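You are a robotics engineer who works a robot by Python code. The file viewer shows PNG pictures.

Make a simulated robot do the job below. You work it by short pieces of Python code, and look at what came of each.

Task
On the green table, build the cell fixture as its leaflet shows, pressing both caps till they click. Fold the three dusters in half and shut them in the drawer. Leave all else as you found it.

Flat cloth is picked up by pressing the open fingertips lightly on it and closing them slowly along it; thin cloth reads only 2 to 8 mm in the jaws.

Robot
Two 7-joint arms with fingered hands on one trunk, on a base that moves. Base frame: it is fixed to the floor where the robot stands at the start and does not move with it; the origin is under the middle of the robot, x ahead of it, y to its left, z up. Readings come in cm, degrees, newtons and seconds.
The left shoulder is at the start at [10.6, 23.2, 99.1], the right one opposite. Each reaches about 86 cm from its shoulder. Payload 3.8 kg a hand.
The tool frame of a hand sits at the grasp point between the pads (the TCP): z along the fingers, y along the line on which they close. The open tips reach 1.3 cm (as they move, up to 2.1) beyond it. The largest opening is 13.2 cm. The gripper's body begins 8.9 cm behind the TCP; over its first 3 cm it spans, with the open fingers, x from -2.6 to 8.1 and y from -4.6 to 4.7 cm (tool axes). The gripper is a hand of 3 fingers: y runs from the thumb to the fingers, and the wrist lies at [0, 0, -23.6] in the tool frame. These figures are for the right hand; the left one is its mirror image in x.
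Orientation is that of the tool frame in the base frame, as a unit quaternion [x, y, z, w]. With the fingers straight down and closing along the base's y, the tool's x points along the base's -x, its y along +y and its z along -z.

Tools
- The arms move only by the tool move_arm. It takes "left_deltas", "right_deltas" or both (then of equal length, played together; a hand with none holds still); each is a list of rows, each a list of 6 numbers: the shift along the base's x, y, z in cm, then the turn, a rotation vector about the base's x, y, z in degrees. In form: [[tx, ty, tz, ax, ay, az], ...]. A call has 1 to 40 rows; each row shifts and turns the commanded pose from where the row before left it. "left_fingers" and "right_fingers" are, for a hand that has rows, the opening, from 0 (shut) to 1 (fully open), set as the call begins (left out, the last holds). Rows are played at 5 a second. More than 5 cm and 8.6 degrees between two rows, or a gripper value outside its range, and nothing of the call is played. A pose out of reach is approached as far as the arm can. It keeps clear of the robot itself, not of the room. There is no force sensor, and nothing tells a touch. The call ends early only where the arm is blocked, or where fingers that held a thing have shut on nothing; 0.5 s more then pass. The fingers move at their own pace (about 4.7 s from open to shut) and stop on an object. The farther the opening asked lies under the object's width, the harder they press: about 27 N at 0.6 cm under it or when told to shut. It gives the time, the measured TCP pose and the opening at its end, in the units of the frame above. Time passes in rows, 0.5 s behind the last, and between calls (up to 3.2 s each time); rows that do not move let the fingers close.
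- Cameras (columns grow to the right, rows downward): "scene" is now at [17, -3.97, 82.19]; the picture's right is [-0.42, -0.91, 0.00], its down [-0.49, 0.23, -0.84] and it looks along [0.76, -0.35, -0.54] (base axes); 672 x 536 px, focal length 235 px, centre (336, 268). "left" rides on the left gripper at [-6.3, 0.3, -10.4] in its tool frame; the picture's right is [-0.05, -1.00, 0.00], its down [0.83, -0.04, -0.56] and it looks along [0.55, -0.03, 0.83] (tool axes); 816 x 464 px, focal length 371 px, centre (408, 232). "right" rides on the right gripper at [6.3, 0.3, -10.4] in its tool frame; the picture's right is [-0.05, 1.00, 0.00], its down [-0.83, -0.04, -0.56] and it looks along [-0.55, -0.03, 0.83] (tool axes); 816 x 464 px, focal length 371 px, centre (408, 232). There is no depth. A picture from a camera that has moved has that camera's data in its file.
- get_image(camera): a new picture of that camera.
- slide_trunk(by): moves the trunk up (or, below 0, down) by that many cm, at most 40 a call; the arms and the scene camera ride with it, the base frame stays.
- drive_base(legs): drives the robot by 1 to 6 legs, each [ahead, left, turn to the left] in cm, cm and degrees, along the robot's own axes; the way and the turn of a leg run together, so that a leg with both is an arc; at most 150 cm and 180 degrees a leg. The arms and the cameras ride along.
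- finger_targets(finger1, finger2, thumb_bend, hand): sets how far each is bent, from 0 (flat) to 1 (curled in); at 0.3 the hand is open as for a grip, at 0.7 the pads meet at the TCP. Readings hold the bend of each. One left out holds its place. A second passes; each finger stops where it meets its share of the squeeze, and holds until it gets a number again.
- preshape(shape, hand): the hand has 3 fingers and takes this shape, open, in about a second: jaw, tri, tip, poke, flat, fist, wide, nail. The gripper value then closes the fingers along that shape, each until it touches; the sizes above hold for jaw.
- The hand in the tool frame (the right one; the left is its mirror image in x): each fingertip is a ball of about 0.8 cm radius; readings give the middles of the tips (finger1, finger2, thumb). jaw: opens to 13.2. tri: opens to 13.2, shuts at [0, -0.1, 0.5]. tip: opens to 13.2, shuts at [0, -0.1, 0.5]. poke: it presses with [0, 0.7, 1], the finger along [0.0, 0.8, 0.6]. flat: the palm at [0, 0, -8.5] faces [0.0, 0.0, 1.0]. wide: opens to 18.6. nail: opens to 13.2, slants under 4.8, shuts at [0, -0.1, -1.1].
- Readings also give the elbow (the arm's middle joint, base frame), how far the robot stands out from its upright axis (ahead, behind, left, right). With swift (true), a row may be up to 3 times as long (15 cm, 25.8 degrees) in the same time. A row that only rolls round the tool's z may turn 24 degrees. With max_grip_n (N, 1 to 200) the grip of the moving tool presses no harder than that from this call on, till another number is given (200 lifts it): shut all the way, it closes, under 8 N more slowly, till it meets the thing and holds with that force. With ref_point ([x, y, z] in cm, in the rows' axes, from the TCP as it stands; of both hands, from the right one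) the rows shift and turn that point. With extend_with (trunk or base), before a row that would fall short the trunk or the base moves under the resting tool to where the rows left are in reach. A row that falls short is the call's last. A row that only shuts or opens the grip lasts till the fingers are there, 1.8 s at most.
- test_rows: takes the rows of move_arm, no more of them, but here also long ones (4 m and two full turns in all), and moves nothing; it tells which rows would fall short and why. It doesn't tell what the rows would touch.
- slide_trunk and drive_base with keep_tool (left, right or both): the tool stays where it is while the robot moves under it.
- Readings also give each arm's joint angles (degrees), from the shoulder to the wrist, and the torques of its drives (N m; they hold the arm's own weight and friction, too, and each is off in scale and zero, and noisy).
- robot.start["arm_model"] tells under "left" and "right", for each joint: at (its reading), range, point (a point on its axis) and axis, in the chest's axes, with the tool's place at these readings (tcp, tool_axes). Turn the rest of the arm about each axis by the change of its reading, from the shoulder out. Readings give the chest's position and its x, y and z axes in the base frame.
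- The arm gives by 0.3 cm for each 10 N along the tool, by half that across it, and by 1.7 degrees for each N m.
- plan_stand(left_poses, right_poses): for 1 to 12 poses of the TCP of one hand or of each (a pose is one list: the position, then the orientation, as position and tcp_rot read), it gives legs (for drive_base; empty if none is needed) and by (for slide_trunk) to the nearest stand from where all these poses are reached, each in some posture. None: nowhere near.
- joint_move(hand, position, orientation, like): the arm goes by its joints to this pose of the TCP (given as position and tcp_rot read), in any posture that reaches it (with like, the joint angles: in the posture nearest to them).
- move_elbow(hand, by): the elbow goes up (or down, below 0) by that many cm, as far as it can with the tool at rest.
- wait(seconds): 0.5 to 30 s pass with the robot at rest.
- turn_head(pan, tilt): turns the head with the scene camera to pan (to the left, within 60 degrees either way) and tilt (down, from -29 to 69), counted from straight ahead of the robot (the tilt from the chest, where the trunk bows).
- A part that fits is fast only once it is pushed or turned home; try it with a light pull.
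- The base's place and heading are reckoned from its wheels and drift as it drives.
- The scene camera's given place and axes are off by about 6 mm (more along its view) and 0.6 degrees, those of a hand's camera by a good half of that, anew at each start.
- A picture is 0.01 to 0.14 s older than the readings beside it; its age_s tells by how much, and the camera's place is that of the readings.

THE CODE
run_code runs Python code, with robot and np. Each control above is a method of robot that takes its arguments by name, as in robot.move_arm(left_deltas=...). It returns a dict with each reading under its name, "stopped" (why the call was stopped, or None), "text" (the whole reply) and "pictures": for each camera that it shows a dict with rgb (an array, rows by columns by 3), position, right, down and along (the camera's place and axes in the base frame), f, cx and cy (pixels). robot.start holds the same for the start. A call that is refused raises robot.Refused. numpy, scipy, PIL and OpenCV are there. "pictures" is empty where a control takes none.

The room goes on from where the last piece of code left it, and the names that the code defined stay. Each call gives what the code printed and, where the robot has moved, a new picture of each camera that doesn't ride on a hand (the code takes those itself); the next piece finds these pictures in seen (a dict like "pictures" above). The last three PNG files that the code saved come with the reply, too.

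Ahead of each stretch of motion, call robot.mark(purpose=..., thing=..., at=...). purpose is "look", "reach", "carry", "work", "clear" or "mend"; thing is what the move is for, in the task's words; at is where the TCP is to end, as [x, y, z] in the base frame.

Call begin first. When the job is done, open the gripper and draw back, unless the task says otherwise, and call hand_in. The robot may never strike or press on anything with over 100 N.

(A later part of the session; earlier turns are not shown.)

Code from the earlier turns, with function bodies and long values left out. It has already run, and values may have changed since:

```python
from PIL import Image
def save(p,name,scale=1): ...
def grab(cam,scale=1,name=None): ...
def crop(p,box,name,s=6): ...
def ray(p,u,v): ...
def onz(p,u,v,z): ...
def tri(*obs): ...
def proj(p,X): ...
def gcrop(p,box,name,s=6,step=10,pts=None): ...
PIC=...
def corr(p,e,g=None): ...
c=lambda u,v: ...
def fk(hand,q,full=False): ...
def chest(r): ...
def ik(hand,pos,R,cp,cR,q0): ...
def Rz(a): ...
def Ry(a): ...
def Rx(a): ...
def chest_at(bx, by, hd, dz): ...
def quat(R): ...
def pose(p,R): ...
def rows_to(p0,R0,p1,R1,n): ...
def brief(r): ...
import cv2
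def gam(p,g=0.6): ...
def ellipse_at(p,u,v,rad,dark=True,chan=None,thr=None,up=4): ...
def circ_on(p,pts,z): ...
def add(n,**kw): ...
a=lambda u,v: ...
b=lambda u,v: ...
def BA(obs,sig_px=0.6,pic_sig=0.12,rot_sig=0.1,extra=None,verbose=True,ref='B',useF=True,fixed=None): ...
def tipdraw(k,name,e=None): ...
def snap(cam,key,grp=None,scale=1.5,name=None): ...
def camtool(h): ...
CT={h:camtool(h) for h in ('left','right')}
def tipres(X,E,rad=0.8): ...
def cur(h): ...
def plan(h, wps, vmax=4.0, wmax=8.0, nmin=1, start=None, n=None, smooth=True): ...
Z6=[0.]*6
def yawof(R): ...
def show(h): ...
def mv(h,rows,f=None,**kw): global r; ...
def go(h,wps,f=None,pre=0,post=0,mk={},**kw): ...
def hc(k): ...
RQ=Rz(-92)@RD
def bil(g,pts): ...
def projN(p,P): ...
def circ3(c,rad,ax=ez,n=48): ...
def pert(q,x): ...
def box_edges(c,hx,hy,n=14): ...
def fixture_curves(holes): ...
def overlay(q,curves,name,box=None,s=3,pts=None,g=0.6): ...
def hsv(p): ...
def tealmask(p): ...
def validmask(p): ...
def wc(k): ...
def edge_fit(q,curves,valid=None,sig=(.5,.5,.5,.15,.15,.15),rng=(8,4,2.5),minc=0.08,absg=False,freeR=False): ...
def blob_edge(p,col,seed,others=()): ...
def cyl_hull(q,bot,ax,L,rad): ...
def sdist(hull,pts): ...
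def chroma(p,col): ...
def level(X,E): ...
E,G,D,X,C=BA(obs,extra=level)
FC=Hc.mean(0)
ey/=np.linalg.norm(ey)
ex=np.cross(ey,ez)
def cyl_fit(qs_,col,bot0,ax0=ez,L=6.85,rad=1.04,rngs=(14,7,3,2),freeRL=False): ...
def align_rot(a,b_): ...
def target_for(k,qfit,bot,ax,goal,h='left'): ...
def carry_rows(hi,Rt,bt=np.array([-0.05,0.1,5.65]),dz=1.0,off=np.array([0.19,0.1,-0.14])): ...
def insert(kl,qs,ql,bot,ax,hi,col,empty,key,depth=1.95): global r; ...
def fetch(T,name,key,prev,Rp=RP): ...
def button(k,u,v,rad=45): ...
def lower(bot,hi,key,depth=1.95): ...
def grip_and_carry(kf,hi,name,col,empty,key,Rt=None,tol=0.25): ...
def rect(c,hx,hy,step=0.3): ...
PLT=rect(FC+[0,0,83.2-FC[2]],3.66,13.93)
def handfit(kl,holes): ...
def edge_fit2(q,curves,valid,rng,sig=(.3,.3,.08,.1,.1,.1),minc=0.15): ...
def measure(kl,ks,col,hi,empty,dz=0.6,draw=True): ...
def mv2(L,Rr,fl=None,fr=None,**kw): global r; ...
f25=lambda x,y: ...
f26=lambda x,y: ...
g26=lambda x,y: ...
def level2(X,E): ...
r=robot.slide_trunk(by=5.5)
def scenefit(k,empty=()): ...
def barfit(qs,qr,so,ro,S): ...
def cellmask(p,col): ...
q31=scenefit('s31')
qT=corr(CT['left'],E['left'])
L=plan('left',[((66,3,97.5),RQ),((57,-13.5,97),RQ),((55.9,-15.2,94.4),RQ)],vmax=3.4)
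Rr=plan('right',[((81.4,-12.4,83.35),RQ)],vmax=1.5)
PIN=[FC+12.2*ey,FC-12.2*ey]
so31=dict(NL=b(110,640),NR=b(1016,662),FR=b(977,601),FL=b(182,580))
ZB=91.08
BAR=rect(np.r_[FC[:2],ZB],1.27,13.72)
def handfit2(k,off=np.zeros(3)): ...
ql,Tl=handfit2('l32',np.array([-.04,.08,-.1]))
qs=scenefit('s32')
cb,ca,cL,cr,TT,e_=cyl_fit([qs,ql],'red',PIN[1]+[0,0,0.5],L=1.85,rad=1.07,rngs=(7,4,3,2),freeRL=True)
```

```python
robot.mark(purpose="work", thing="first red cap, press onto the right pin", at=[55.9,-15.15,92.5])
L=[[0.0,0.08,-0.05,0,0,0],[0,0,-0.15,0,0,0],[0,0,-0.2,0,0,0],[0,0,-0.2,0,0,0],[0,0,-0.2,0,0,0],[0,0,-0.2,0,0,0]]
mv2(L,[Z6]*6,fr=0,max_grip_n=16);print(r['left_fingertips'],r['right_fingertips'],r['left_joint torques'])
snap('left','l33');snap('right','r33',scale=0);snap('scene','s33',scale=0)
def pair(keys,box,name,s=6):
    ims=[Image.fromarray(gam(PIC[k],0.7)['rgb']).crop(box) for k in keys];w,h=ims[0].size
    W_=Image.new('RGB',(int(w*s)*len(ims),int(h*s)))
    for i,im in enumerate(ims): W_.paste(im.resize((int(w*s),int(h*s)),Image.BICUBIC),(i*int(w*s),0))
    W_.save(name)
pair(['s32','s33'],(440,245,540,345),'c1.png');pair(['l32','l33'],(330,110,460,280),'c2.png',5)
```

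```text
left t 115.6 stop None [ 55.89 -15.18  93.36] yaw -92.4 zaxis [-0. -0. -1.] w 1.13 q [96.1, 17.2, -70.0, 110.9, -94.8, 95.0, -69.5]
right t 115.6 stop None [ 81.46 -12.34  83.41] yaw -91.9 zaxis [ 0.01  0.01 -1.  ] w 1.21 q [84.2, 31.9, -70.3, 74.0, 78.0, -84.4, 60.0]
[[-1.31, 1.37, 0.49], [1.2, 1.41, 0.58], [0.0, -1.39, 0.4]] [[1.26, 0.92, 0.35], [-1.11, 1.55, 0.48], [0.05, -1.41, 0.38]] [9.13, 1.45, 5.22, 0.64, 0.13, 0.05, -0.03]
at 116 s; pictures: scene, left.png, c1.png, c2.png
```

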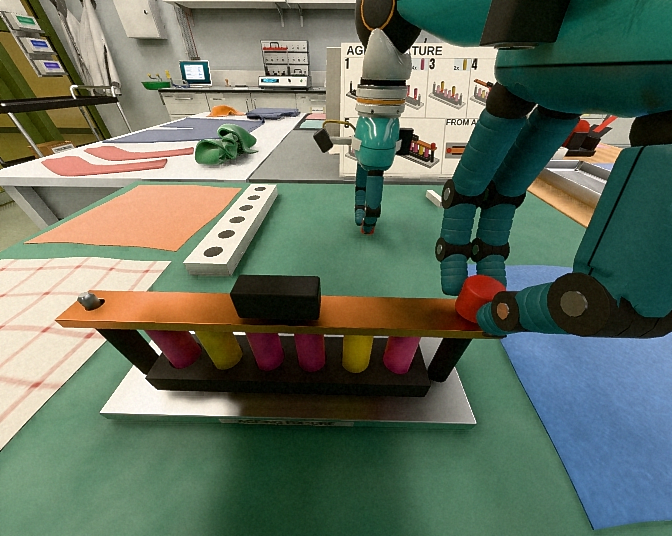

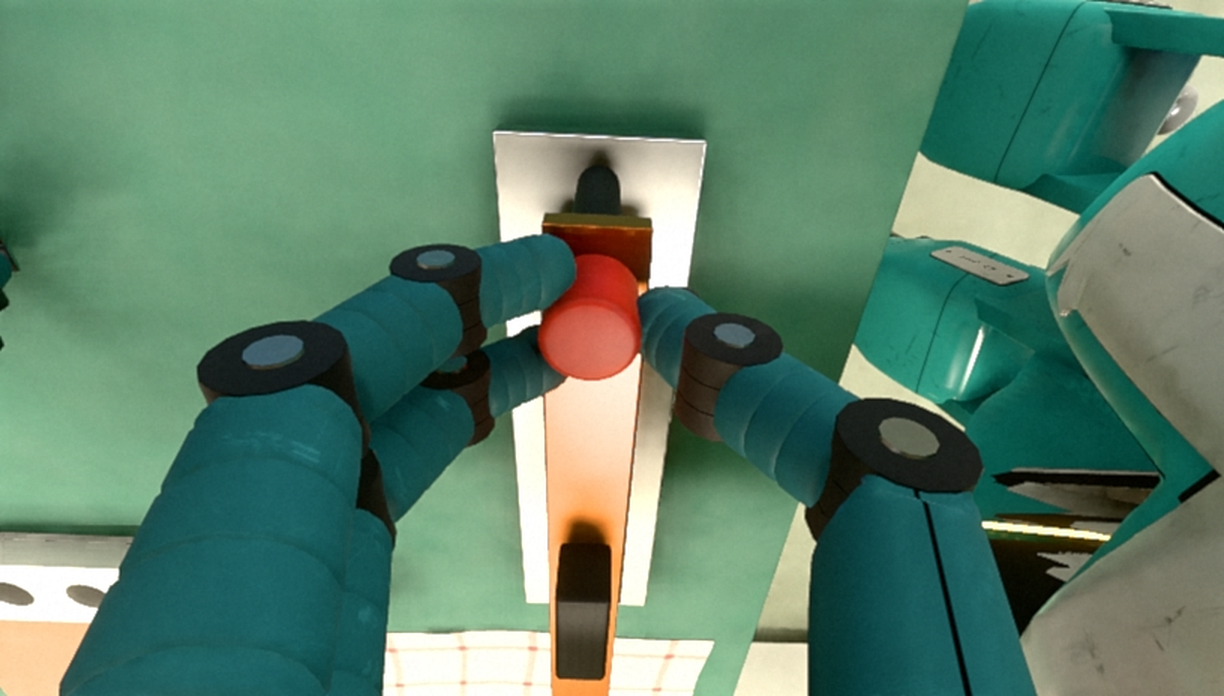

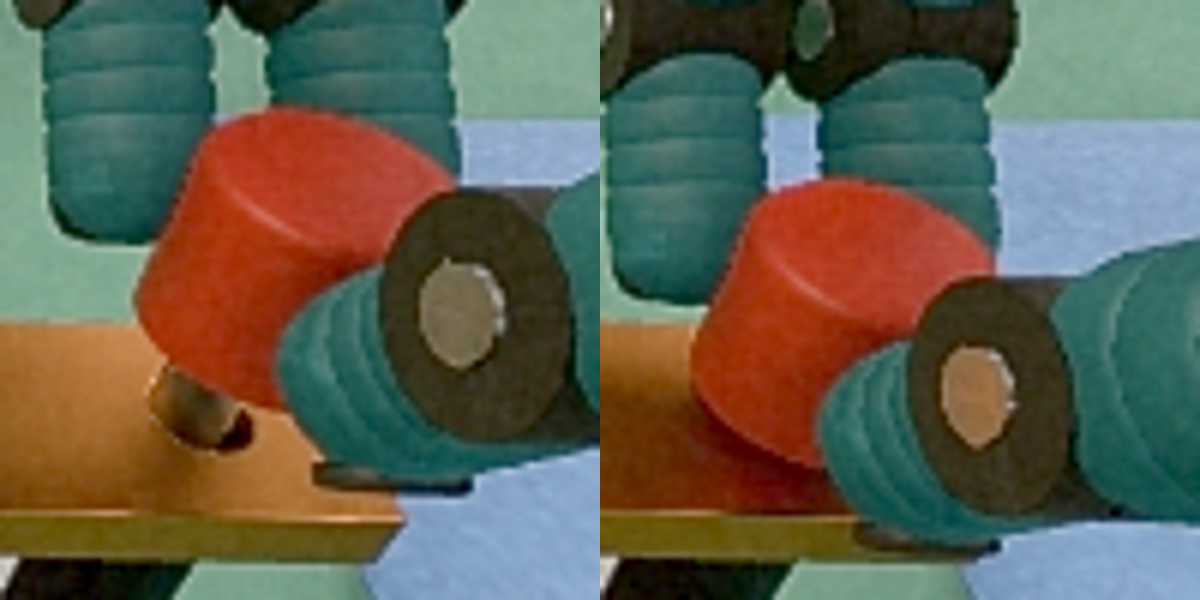

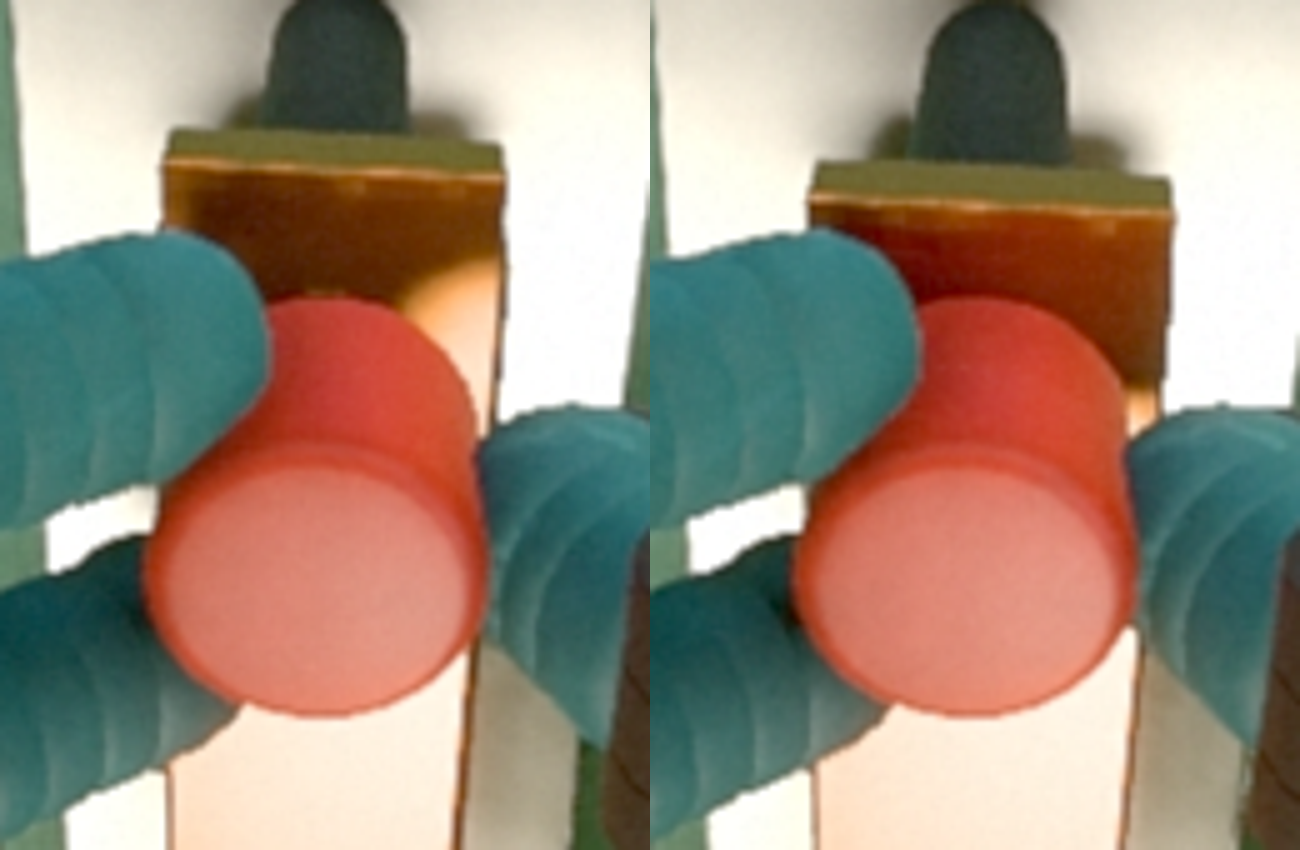

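```python
z0=r['left_position'][2];tq0=np.array(r['left_joint torques'])
mv('left',[Z6]+[[0,0,-0.2,0,0,0]]*5+[Z6],f=0,max_grip_n=200)
print('commanded',z0-1.0,'torque change',np.array(r['left_joint torques'])-tq0,r['left_fingertips'])
snap('left','l34',scale=0);snap('scene','s34',scale=0)
pair(['s33','s34'],(440,245,540,345),'c1.png');pair(['l33','l34'],(330,110,460,280),'c2.png',5)
def force(h,tq0,rr=None):
    rr=rr or r;q=np.array(rr[h+'_joint angles']);cp,cR=chest(rr);P0,A0=fk(h,q);J=[]
    for i in range(7):
        dq=q.copy();dq[i]+=0.1;P1,_=fk(h,dq);J.append(cR@(P1-P0)/100/np.radians(0.1))
    J=np.array(J);return np.linalg.lstsq(J,np.array(rr[h+'_joint torques'])-tq0,rcond=None)[0]
print('force by the hand',force('left',tq0))
```

```text
left t 117.1 stop None [ 55.84 -15.21  92.94] yaw -92.4 zaxis [-0.   -0.01 -1.  ] w 1.25 q [95.6, 17.2, -70.5, 111.0, -95.4, 94.6, -69.6]
commanded 92.36 torque change [-2.38  0.2  -3.58 -0.27  0.02  0.08  0.01] [[-1.19, 1.38, 0.39], [1.2, 1.41, 0.58], [0.06, -1.32, 0.42]]
force by the hand [ 0.51  1.17 -9.85]
at 117 s; pictures: scene, c1.png, c2.png
```

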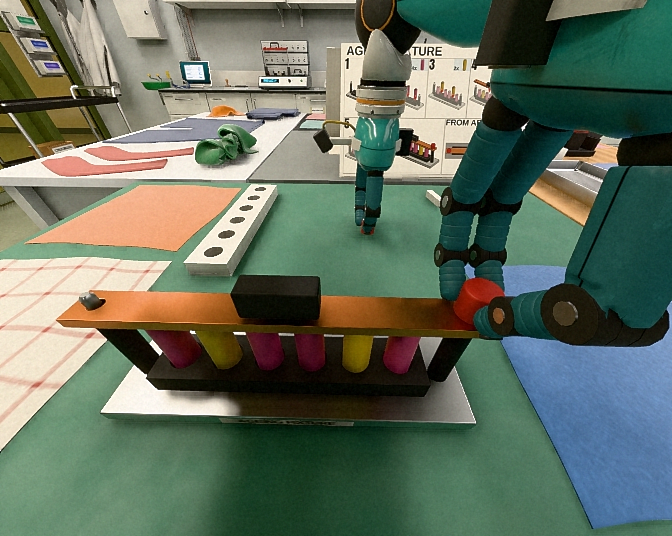

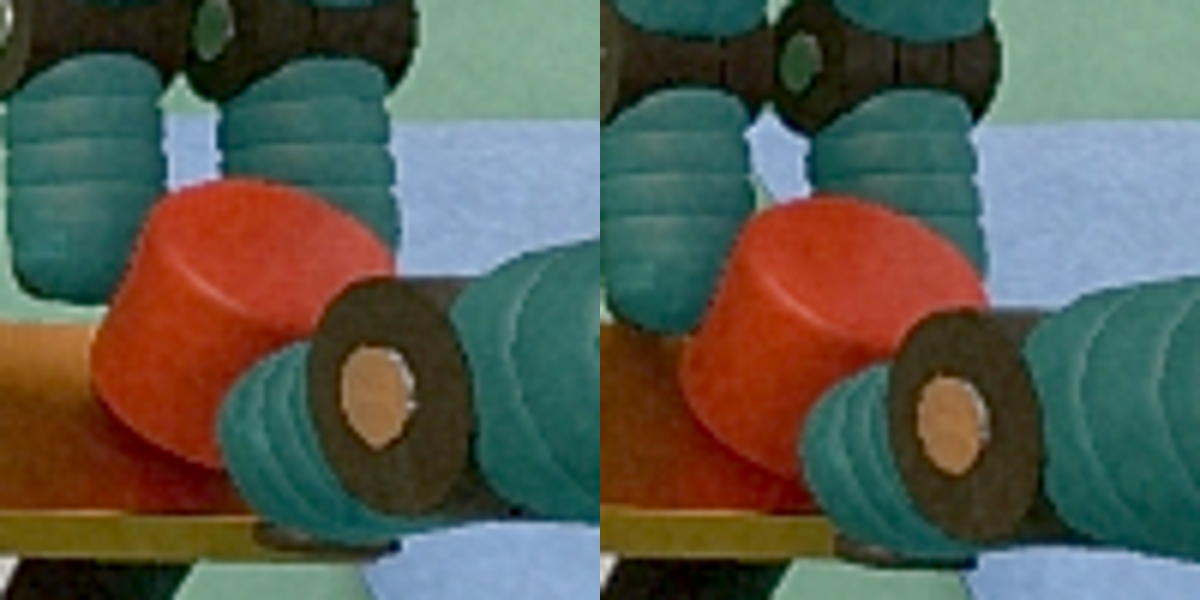

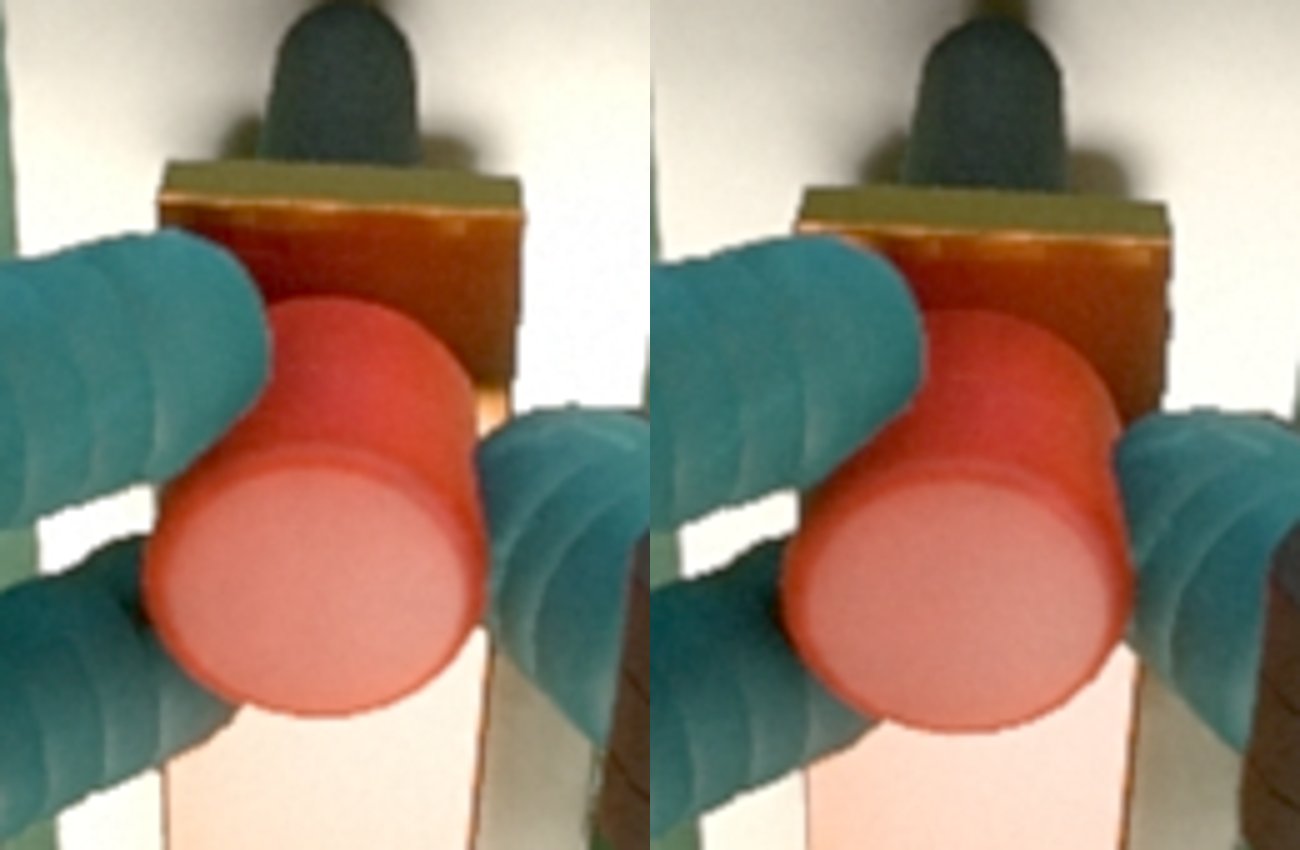

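```python
def capz(k,i,draw=None):
    q=scenefit(k);m=cellmask(q,'red');h=hsv(q);m&=(h[...,0]<5)|(h[...,0]>172)
    u,v=proj(q,PIN[i]).astype(int);sub=np.zeros_like(m);sub[v-50:v+25,max(u-45,0):u+45]=1;m=(m&sub).astype(np.uint8)
    m=cv2.morphologyEx(m,cv2.MORPH_OPEN,np.ones((3,3),np.uint8))
    c=chroma(q,'red');ys,xs=np.nonzero(m);vt=ys.min();uc=xs[ys<=vt+1].mean()+.5
    vv=np.arange(vt-4,vt+5,.1);pr=np.mean([bil(c,np.c_[np.full_like(vv,uc+d),vv]) for d in (-2,-1,0,1,2)],0);mid=(pr[:10].mean()+pr[-10:].mean())/2;vtop=vv[np.argmax(pr>mid)]
    zs=np.arange(92,95,.01);tv=[projN(q,circ3(np.r_[PIN[i][:2],z],1.0))[:,1].min() for z in zs]
    z=zs[np.argmin(np.abs(np.array(tv)-vtop))];print(k,'top edge v',round(vtop,2),'cap top z',round(z,2));return z
for k in ('s32','s33','s34'): capz(k,1)
mv('left',[[0,0,-0.2,0,0,0]]*3+[Z6])
print('force',force('left',tq0),r['left_fingertips'])
snap('left','l35',scale=0);snap('scene','s35',scale=0);capz('s35',1)
pair(['s34','s35'],(440,245,540,345),'c1.png');pair(['l34','l35'],(330,110,460,280),'c2.png',5)
```

```text
s32 [ 0.    0.02 -0.06 -0.01  0.01  0.05] 234 0.29
s32 top edge v 262.8 cap top z 94.38
s33 [ 0.    0.02 -0.06 -0.01  0.01  0.04] 237 0.34
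s33 top edge v 275.5 cap top z 93.41
s34 [ 0.02  0.01 -0.06 -0.01  0.    0.06] 227 0.26
s34 top edge v 277.4 cap top z 93.26
left t 118.0 stop None [ 55.85 -15.23  92.79] yaw -92.4 zaxis [ 0. -0. -1.] w 1.29 q [95.5, 17.1, -70.7, 110.9, -95.8, 94.5, -69.6]
force [  0.53  -0.26 -18.65] [[-1.19, 1.38, 0.39], [1.2, 1.41, 0.58], [-0.01, -1.32, 0.31]]
s35 [ 0.02  0.02 -0.06 -0.01  0.01  0.05] 224 0.26
s35 top edge v 278.3 cap top z 93.18
at 118 s; pictures: scene, c1.png, c2.png
```

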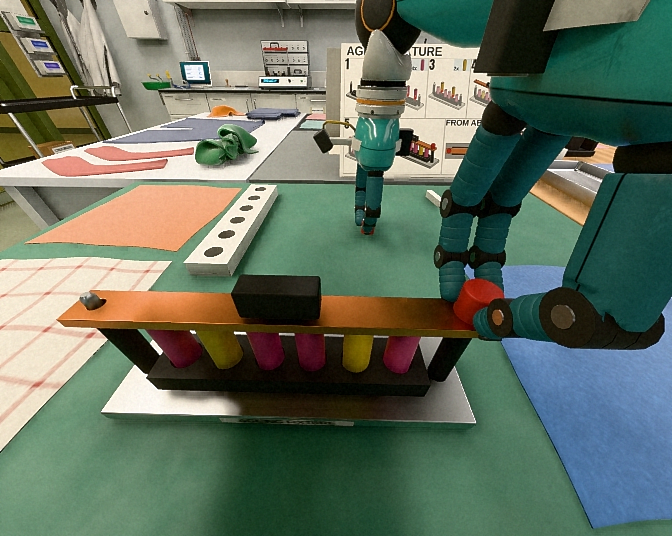

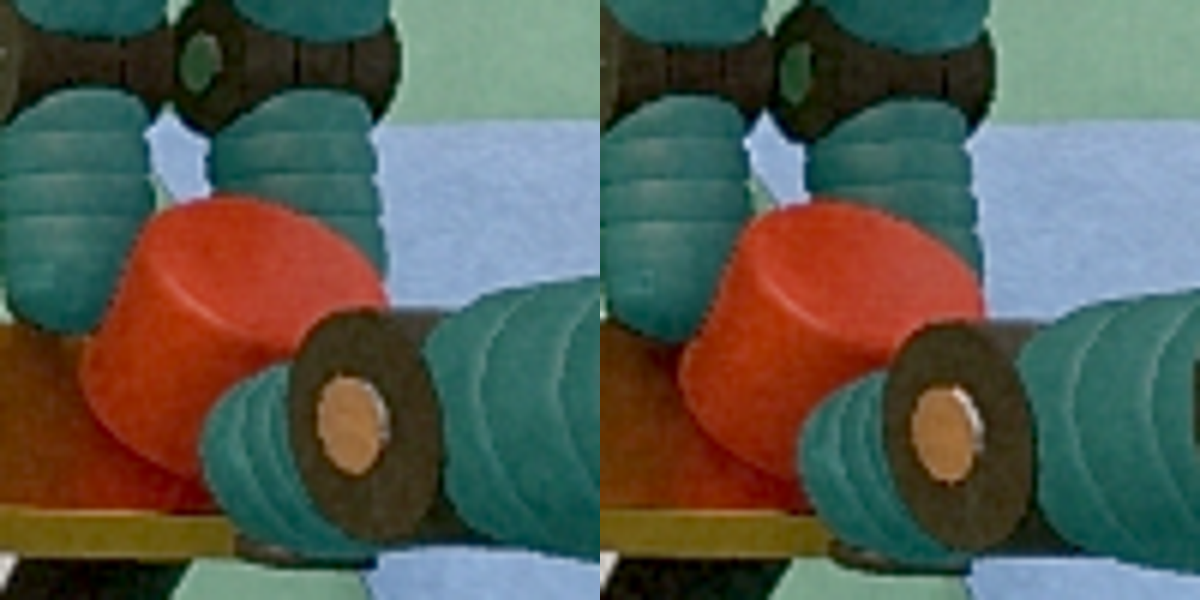

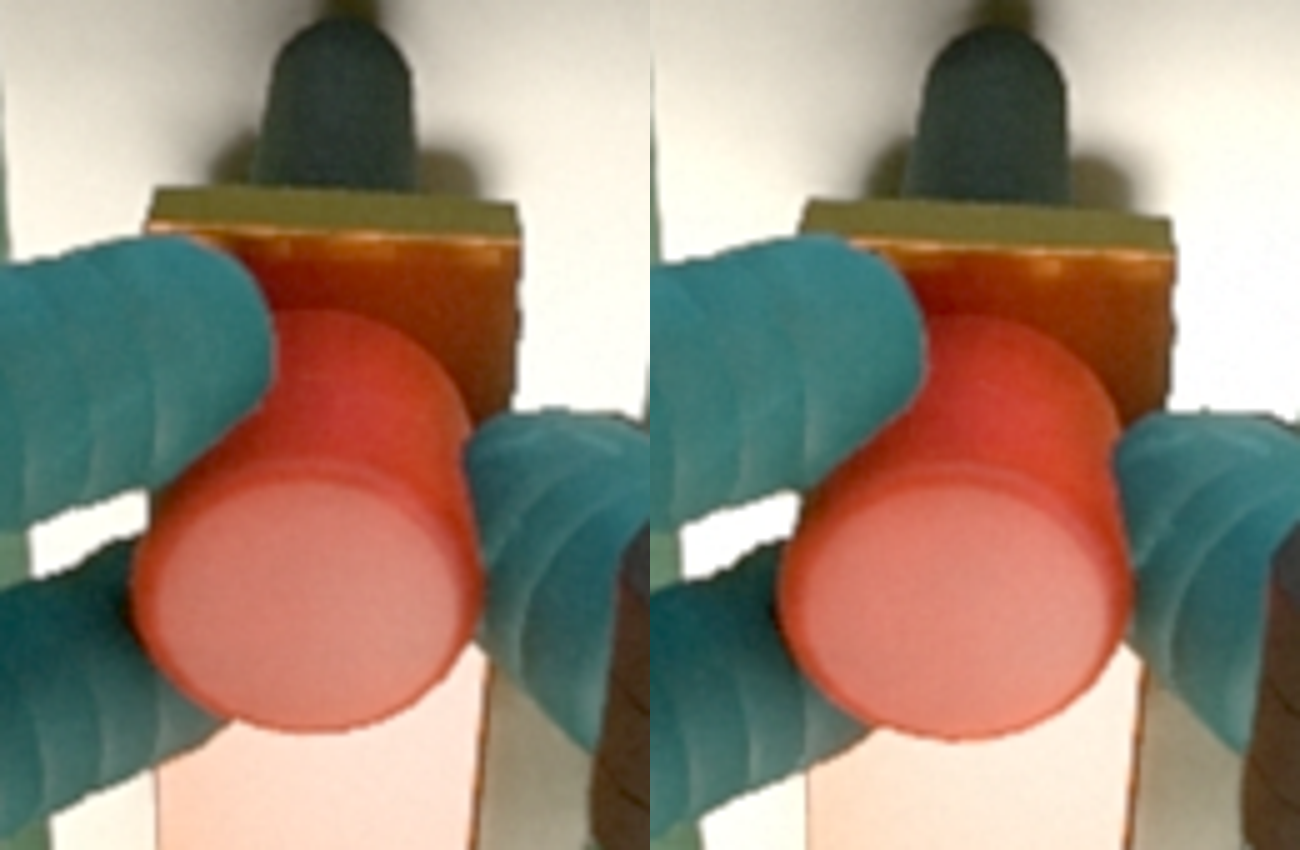

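```python
zc=z0-1.6
for j in range(2):
    zp=r['left_position'][2]
    mv('left',[[0,0,-0.2,0,0,0]]*2);zc-=0.4
    print('cmd',round(zc,2),'force',force('left',tq0),r['left_fingertips'])
    k='s36_%d'%j;snap('scene',k,scale=0);snap('left','l36',scale=0);z=capz(k,1)
    if z<93.0 or r['stopped']: break
pair(['s35',k],(440,245,540,345),'c1.png');pair(['l35','l36'],(330,110,460,280),'c2.png',5)
```

```text
left t 118.9 stop None [ 55.93 -15.25  92.65] yaw -92.6 zaxis [ 0.01 -0.   -1.  ] w 1.4 q [95.6, 17.0, -70.9, 110.9, -96.2, 94.5, -69.6]
cmd 91.36 force [  0.38  -0.87 -24.58] [[-1.15, 1.31, 0.42], [1.09, 1.38, 0.35], [0.02, -1.34, 0.28]]
s36_0 [ 0.01  0.02 -0.07 -0.01  0.01  0.05] 228 0.32
s36_0 top edge v 278.6 cap top z 93.14
left t 119.5 stop None [ 55.96 -15.25  92.6 ] yaw -92.4 zaxis [ 0.01 -0.01 -1.  ] w 1.48 q [95.5, 17.0, -71.0, 110.9, -96.4, 94.4, -69.6]
cmd 90.96 force [ -0.82  -1.6  -31.74] [[-1.18, 1.23, 0.25], [1.22, 1.32, 0.25], [0.02, -1.34, 0.28]]
s36_1 [ 0.01  0.01 -0.07 -0.01  0.01  0.06] 227 0.26
s36_1 top edge v 277.8 cap top z 93.19
at 120 s; pictures: scene, c1.png, c2.png
```

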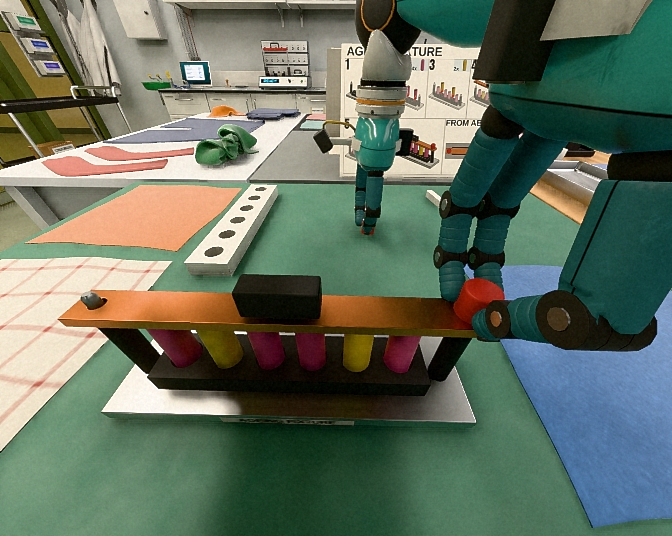

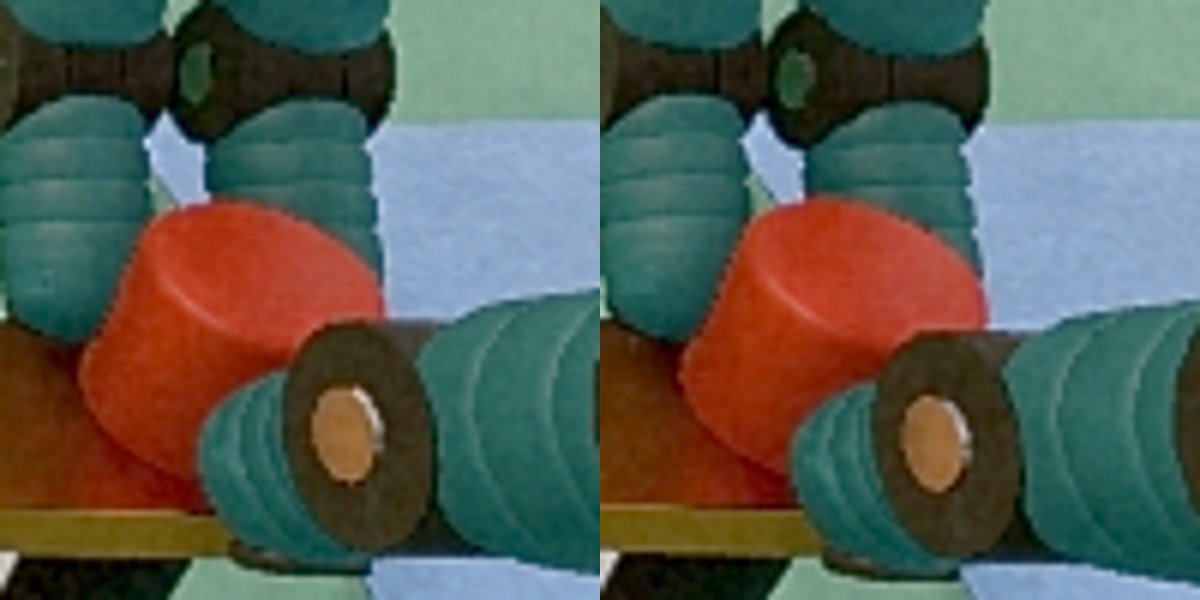

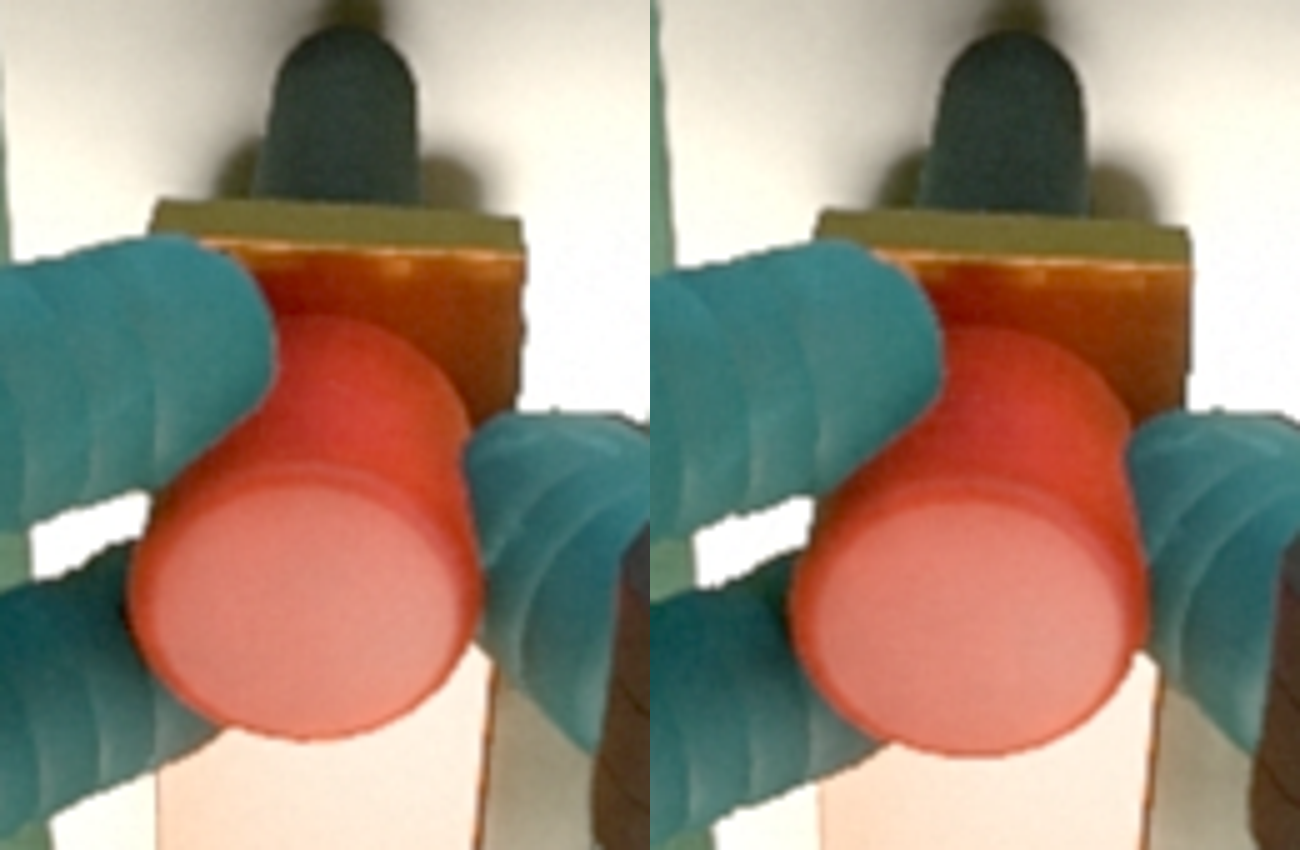

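```python
q=scenefit('s36_1')
overlay(q,[circ3(np.r_[PIN[1][:2],91.0],1.08),circ3(np.r_[PIN[1][:2],93.15],1.0)],'c1.png',(440,265,520,345),9)
mv('left',[[0,0,0.6,0,0,0],[0,0,0.6,0,0,0],[0,0,0.4,0,0,0]])
print(force('left',tq0))
mv('left',[Z6]*2,f=0.26)
snap('scene','s37',scale=0);capz('s37',1)
p,R=cur('left')
rows=plan('left',[(p+[0,0,2.6],R),((56.95,-15.23,95.6),R)],vmax=1.3)
mv('left',rows)
mv('left',[Z6]*2,f=0,max_grip_n=15);print(r['left_fingertips'])
snap('scene','s38',scale=0);snap('left','l38');capz('s38',1)
pair(['s37','s38'],(440,245,540,345),'c2.png')
```

```text
s36_1 [ 0.01  0.01 -0.07 -0.01  0.01  0.06] 227 0.26
left t 120.5 stop None [ 55.9  -15.23  92.8 ] yaw -92.4 zaxis [-0. -0. -1.] w 1.36 q [95.8, 17.1, -70.7, 110.9, -95.5, 94.5, -69.5]
[-0.03  2.89 -2.34]
left t 121.9 stop None [ 55.91 -15.14  92.59] yaw -92.4 zaxis [-0. -0. -1.] w 3.43 q [95.5, 17.2, -70.9, 110.9, -95.6, 94.4, -69.6]
s37 [ 0.01  0.01 -0.06 -0.01  0.01  0.04] 236 0.3
s37 top edge v 278.5 cap top z 93.17
left t 123.1 stop None [ 56.86 -15.21  95.58] yaw -92.4 zaxis [-0. -0. -1.] w 3.43 q [98.1, 18.1, -67.7, 109.4, -92.0, 96.3, -71.2]
left t 125.2 stop None [ 56.87 -15.22  95.57] yaw -92.4 zaxis [-0. -0. -1.] w 0.0 q [98.1, 18.1, -67.7, 109.4, -92.0, 96.3, -71.2]
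[[-1.17, 0.37, 0.41], [1.18, 0.21, 0.38], [0.02, -0.3, 0.21]]
s38 [ 0.01  0.02 -0.06 -0.01  0.01  0.05] 230 0.27
s38 top edge v 279.6 cap top z 93.08
at 125 s; pictures: scene, c1.png, left.png, c2.png
```

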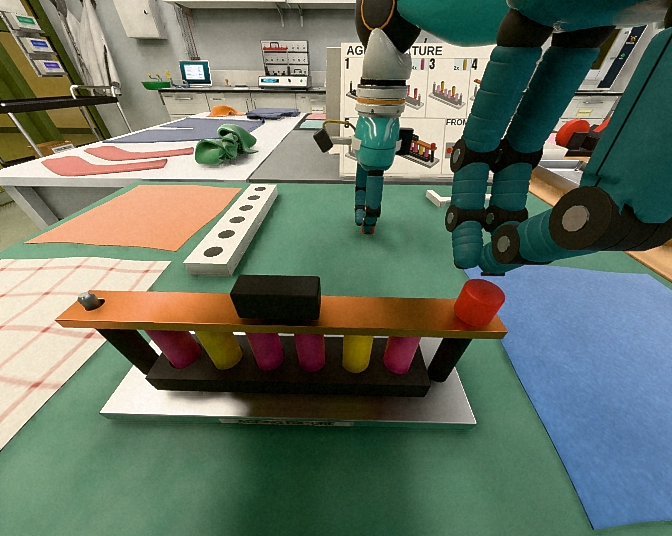

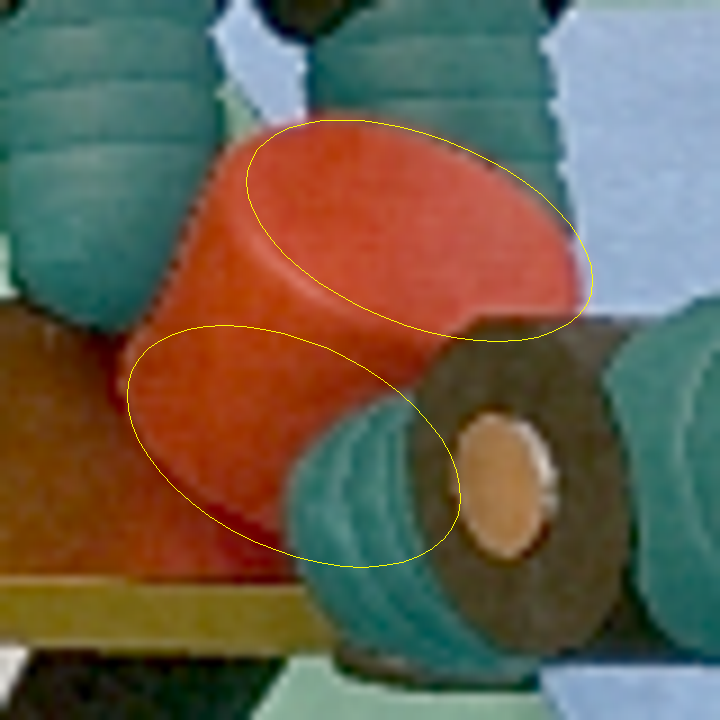

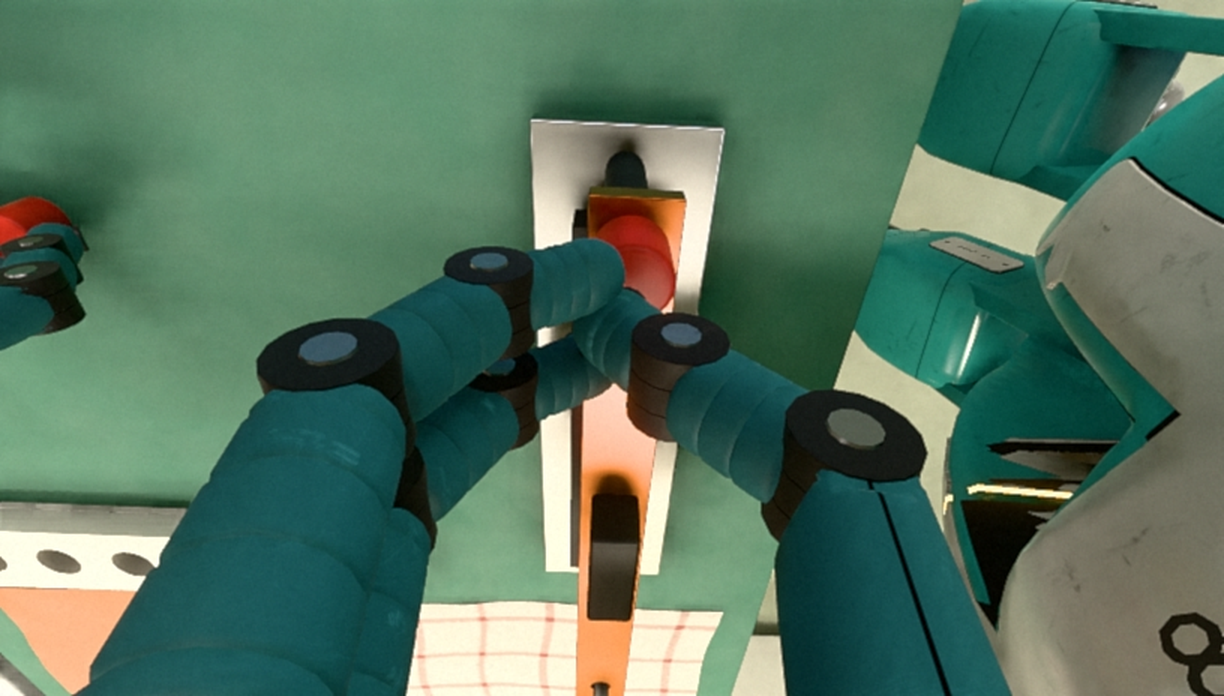

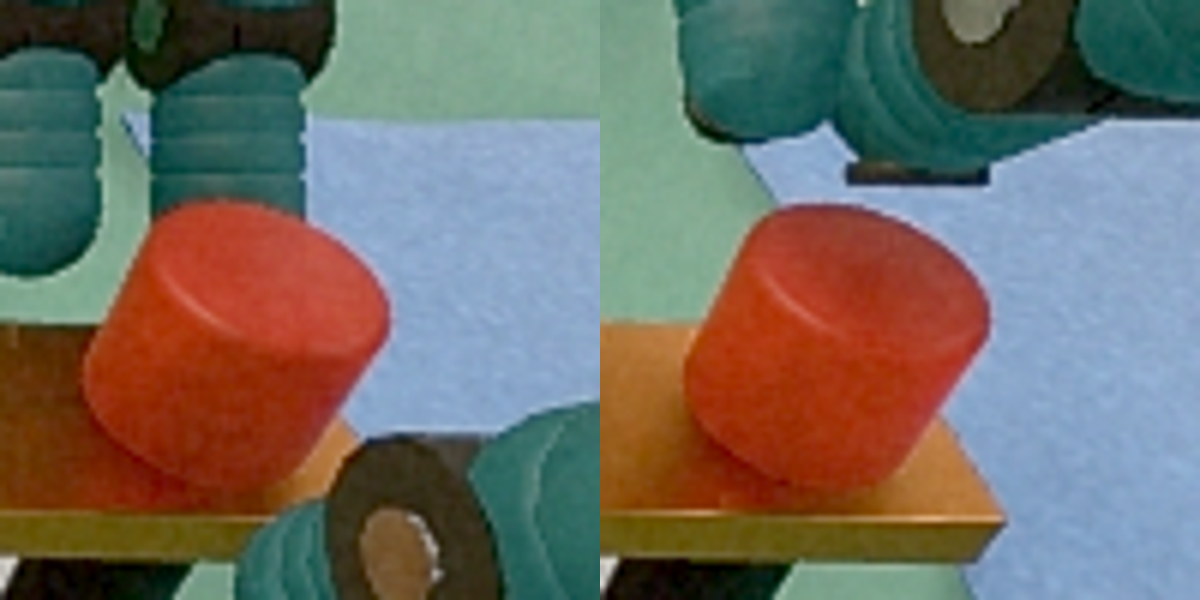

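```python
tq0=np.array(r['left_joint torques']);p,R=cur('left')
mv('left',[[-0.45,0.03,-0.5,0,0,0],[0,0,-0.45,0,0,0],[0,0,-0.4,0,0,0],[0,0,-0.4,0,0,0],[0,0,-0.4,0,0,0],[0,0,-0.35,0,0,0]])
zc=p[2]-2.5;print('cmd',zc,force('left',tq0),r['left_fingertips'])
snap('scene','s39',scale=0);snap('left','l39')
pair(['s38','s39'],(440,245,540,345),'c2.png')
```

```text
left t 126.7 stop None [ 56.61 -15.26  94.64] yaw -92.3 zaxis [ 0.   -0.01 -1.  ] w 0.0 q [97.1, 17.8, -68.8, 109.9, -93.6, 95.4, -70.7]
cmd 93.07 [ -1.47  -4.63 -31.63] [[-1.18, 0.32, 0.25], [1.25, 0.32, 0.26], [-0.04, -0.2, 0.23]]
at 127 s; pictures: scene, left.png, c2.png
```

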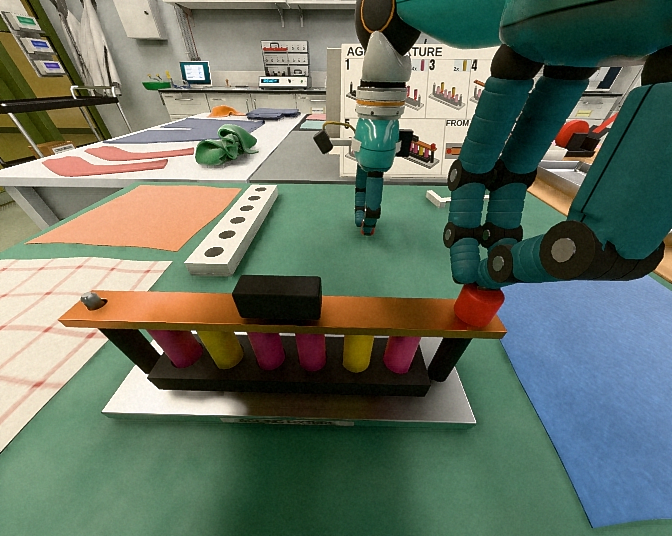

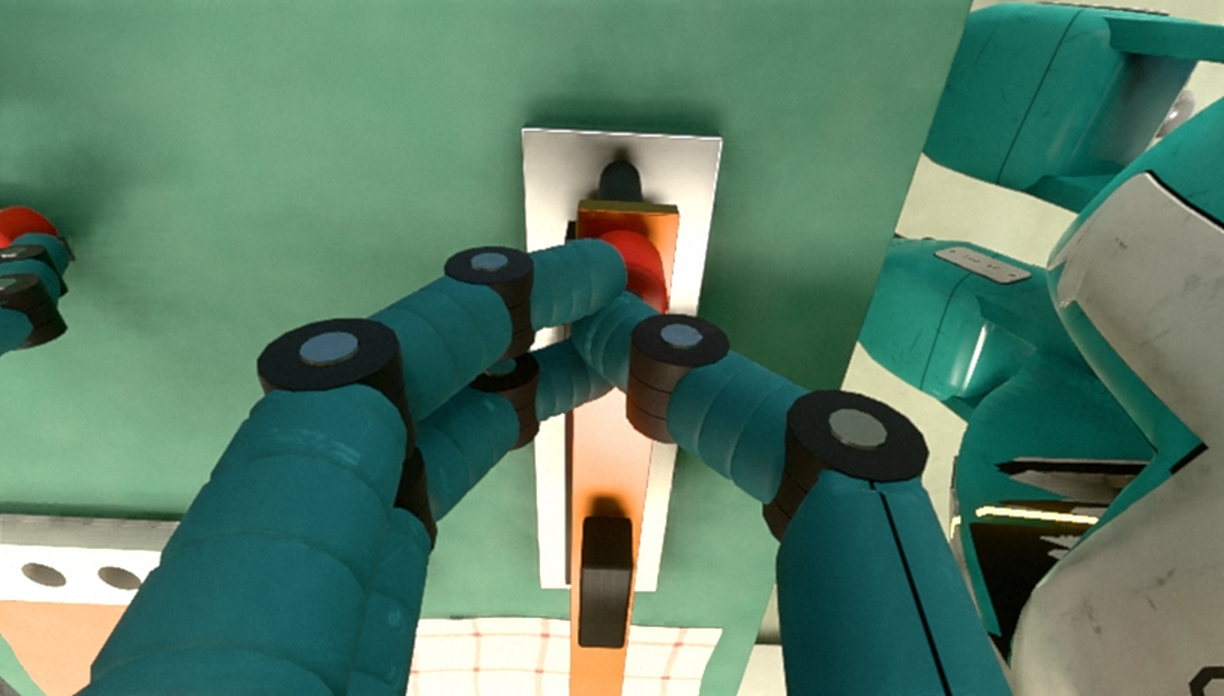

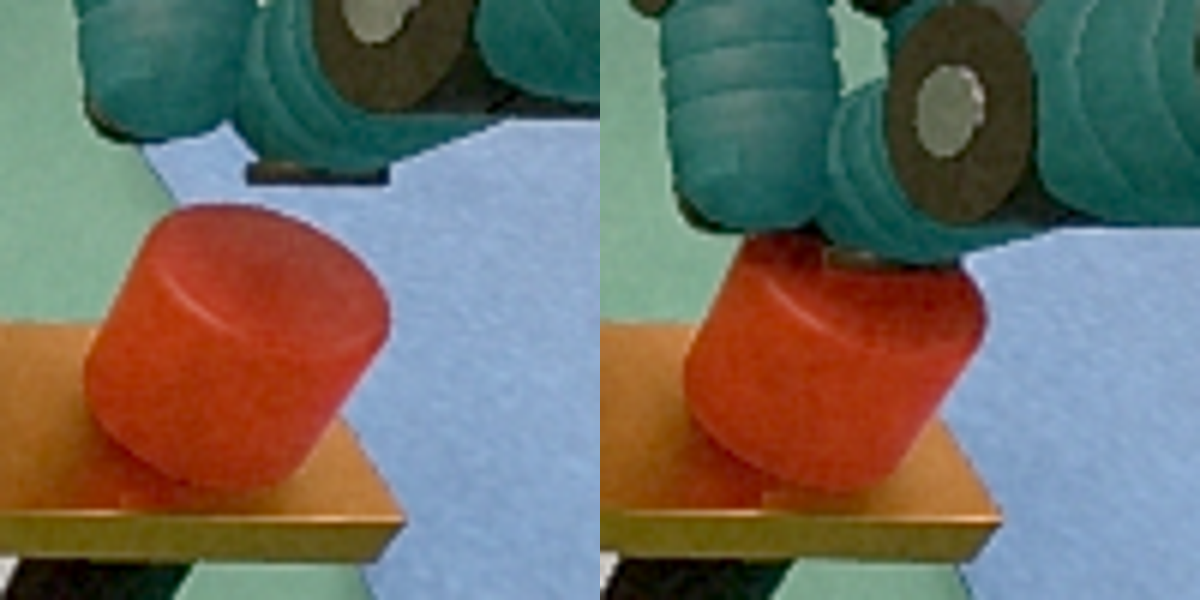

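```python
mv('left',[[-0.1,0.05,-0.25,0,0,0],[0,0,-0.25,0,0,0]])
zc-=0.5;print('cmd',zc,force('left',tq0),r['left_fingertips'])
snap('scene','s40',scale=0)
pair(['s39','s40'],(440,245,540,345),'c2.png')
q=scenefit('s40')
overlay(q,[circ3(np.r_[PIN[1][:2],91.0],1.08),circ3(np.r_[PIN[1][:2],93.05],1.0),rect(np.r_[FC[:2],91.0],1.25,13.72,0.1)],'c1.png',(440,265,520,345),9)
```

```text
left t 127.3 stop None [ 56.59 -15.26  94.61] yaw -92.3 zaxis [ 0.01 -0.01 -1.  ] w 0.0 q [97.1, 17.9, -68.8, 110.1, -93.8, 95.3, -70.6]
cmd 92.57 [ -3.55  -2.4  -39.1 ] [[-1.2, 0.5, 0.29], [1.25, 0.32, 0.26], [0.0, -0.23, 0.15]]
s40 [ 0.01  0.01 -0.06 -0.01  0.01  0.06] 231 0.28
at 127 s; pictures: scene, c2.png, c1.png
```

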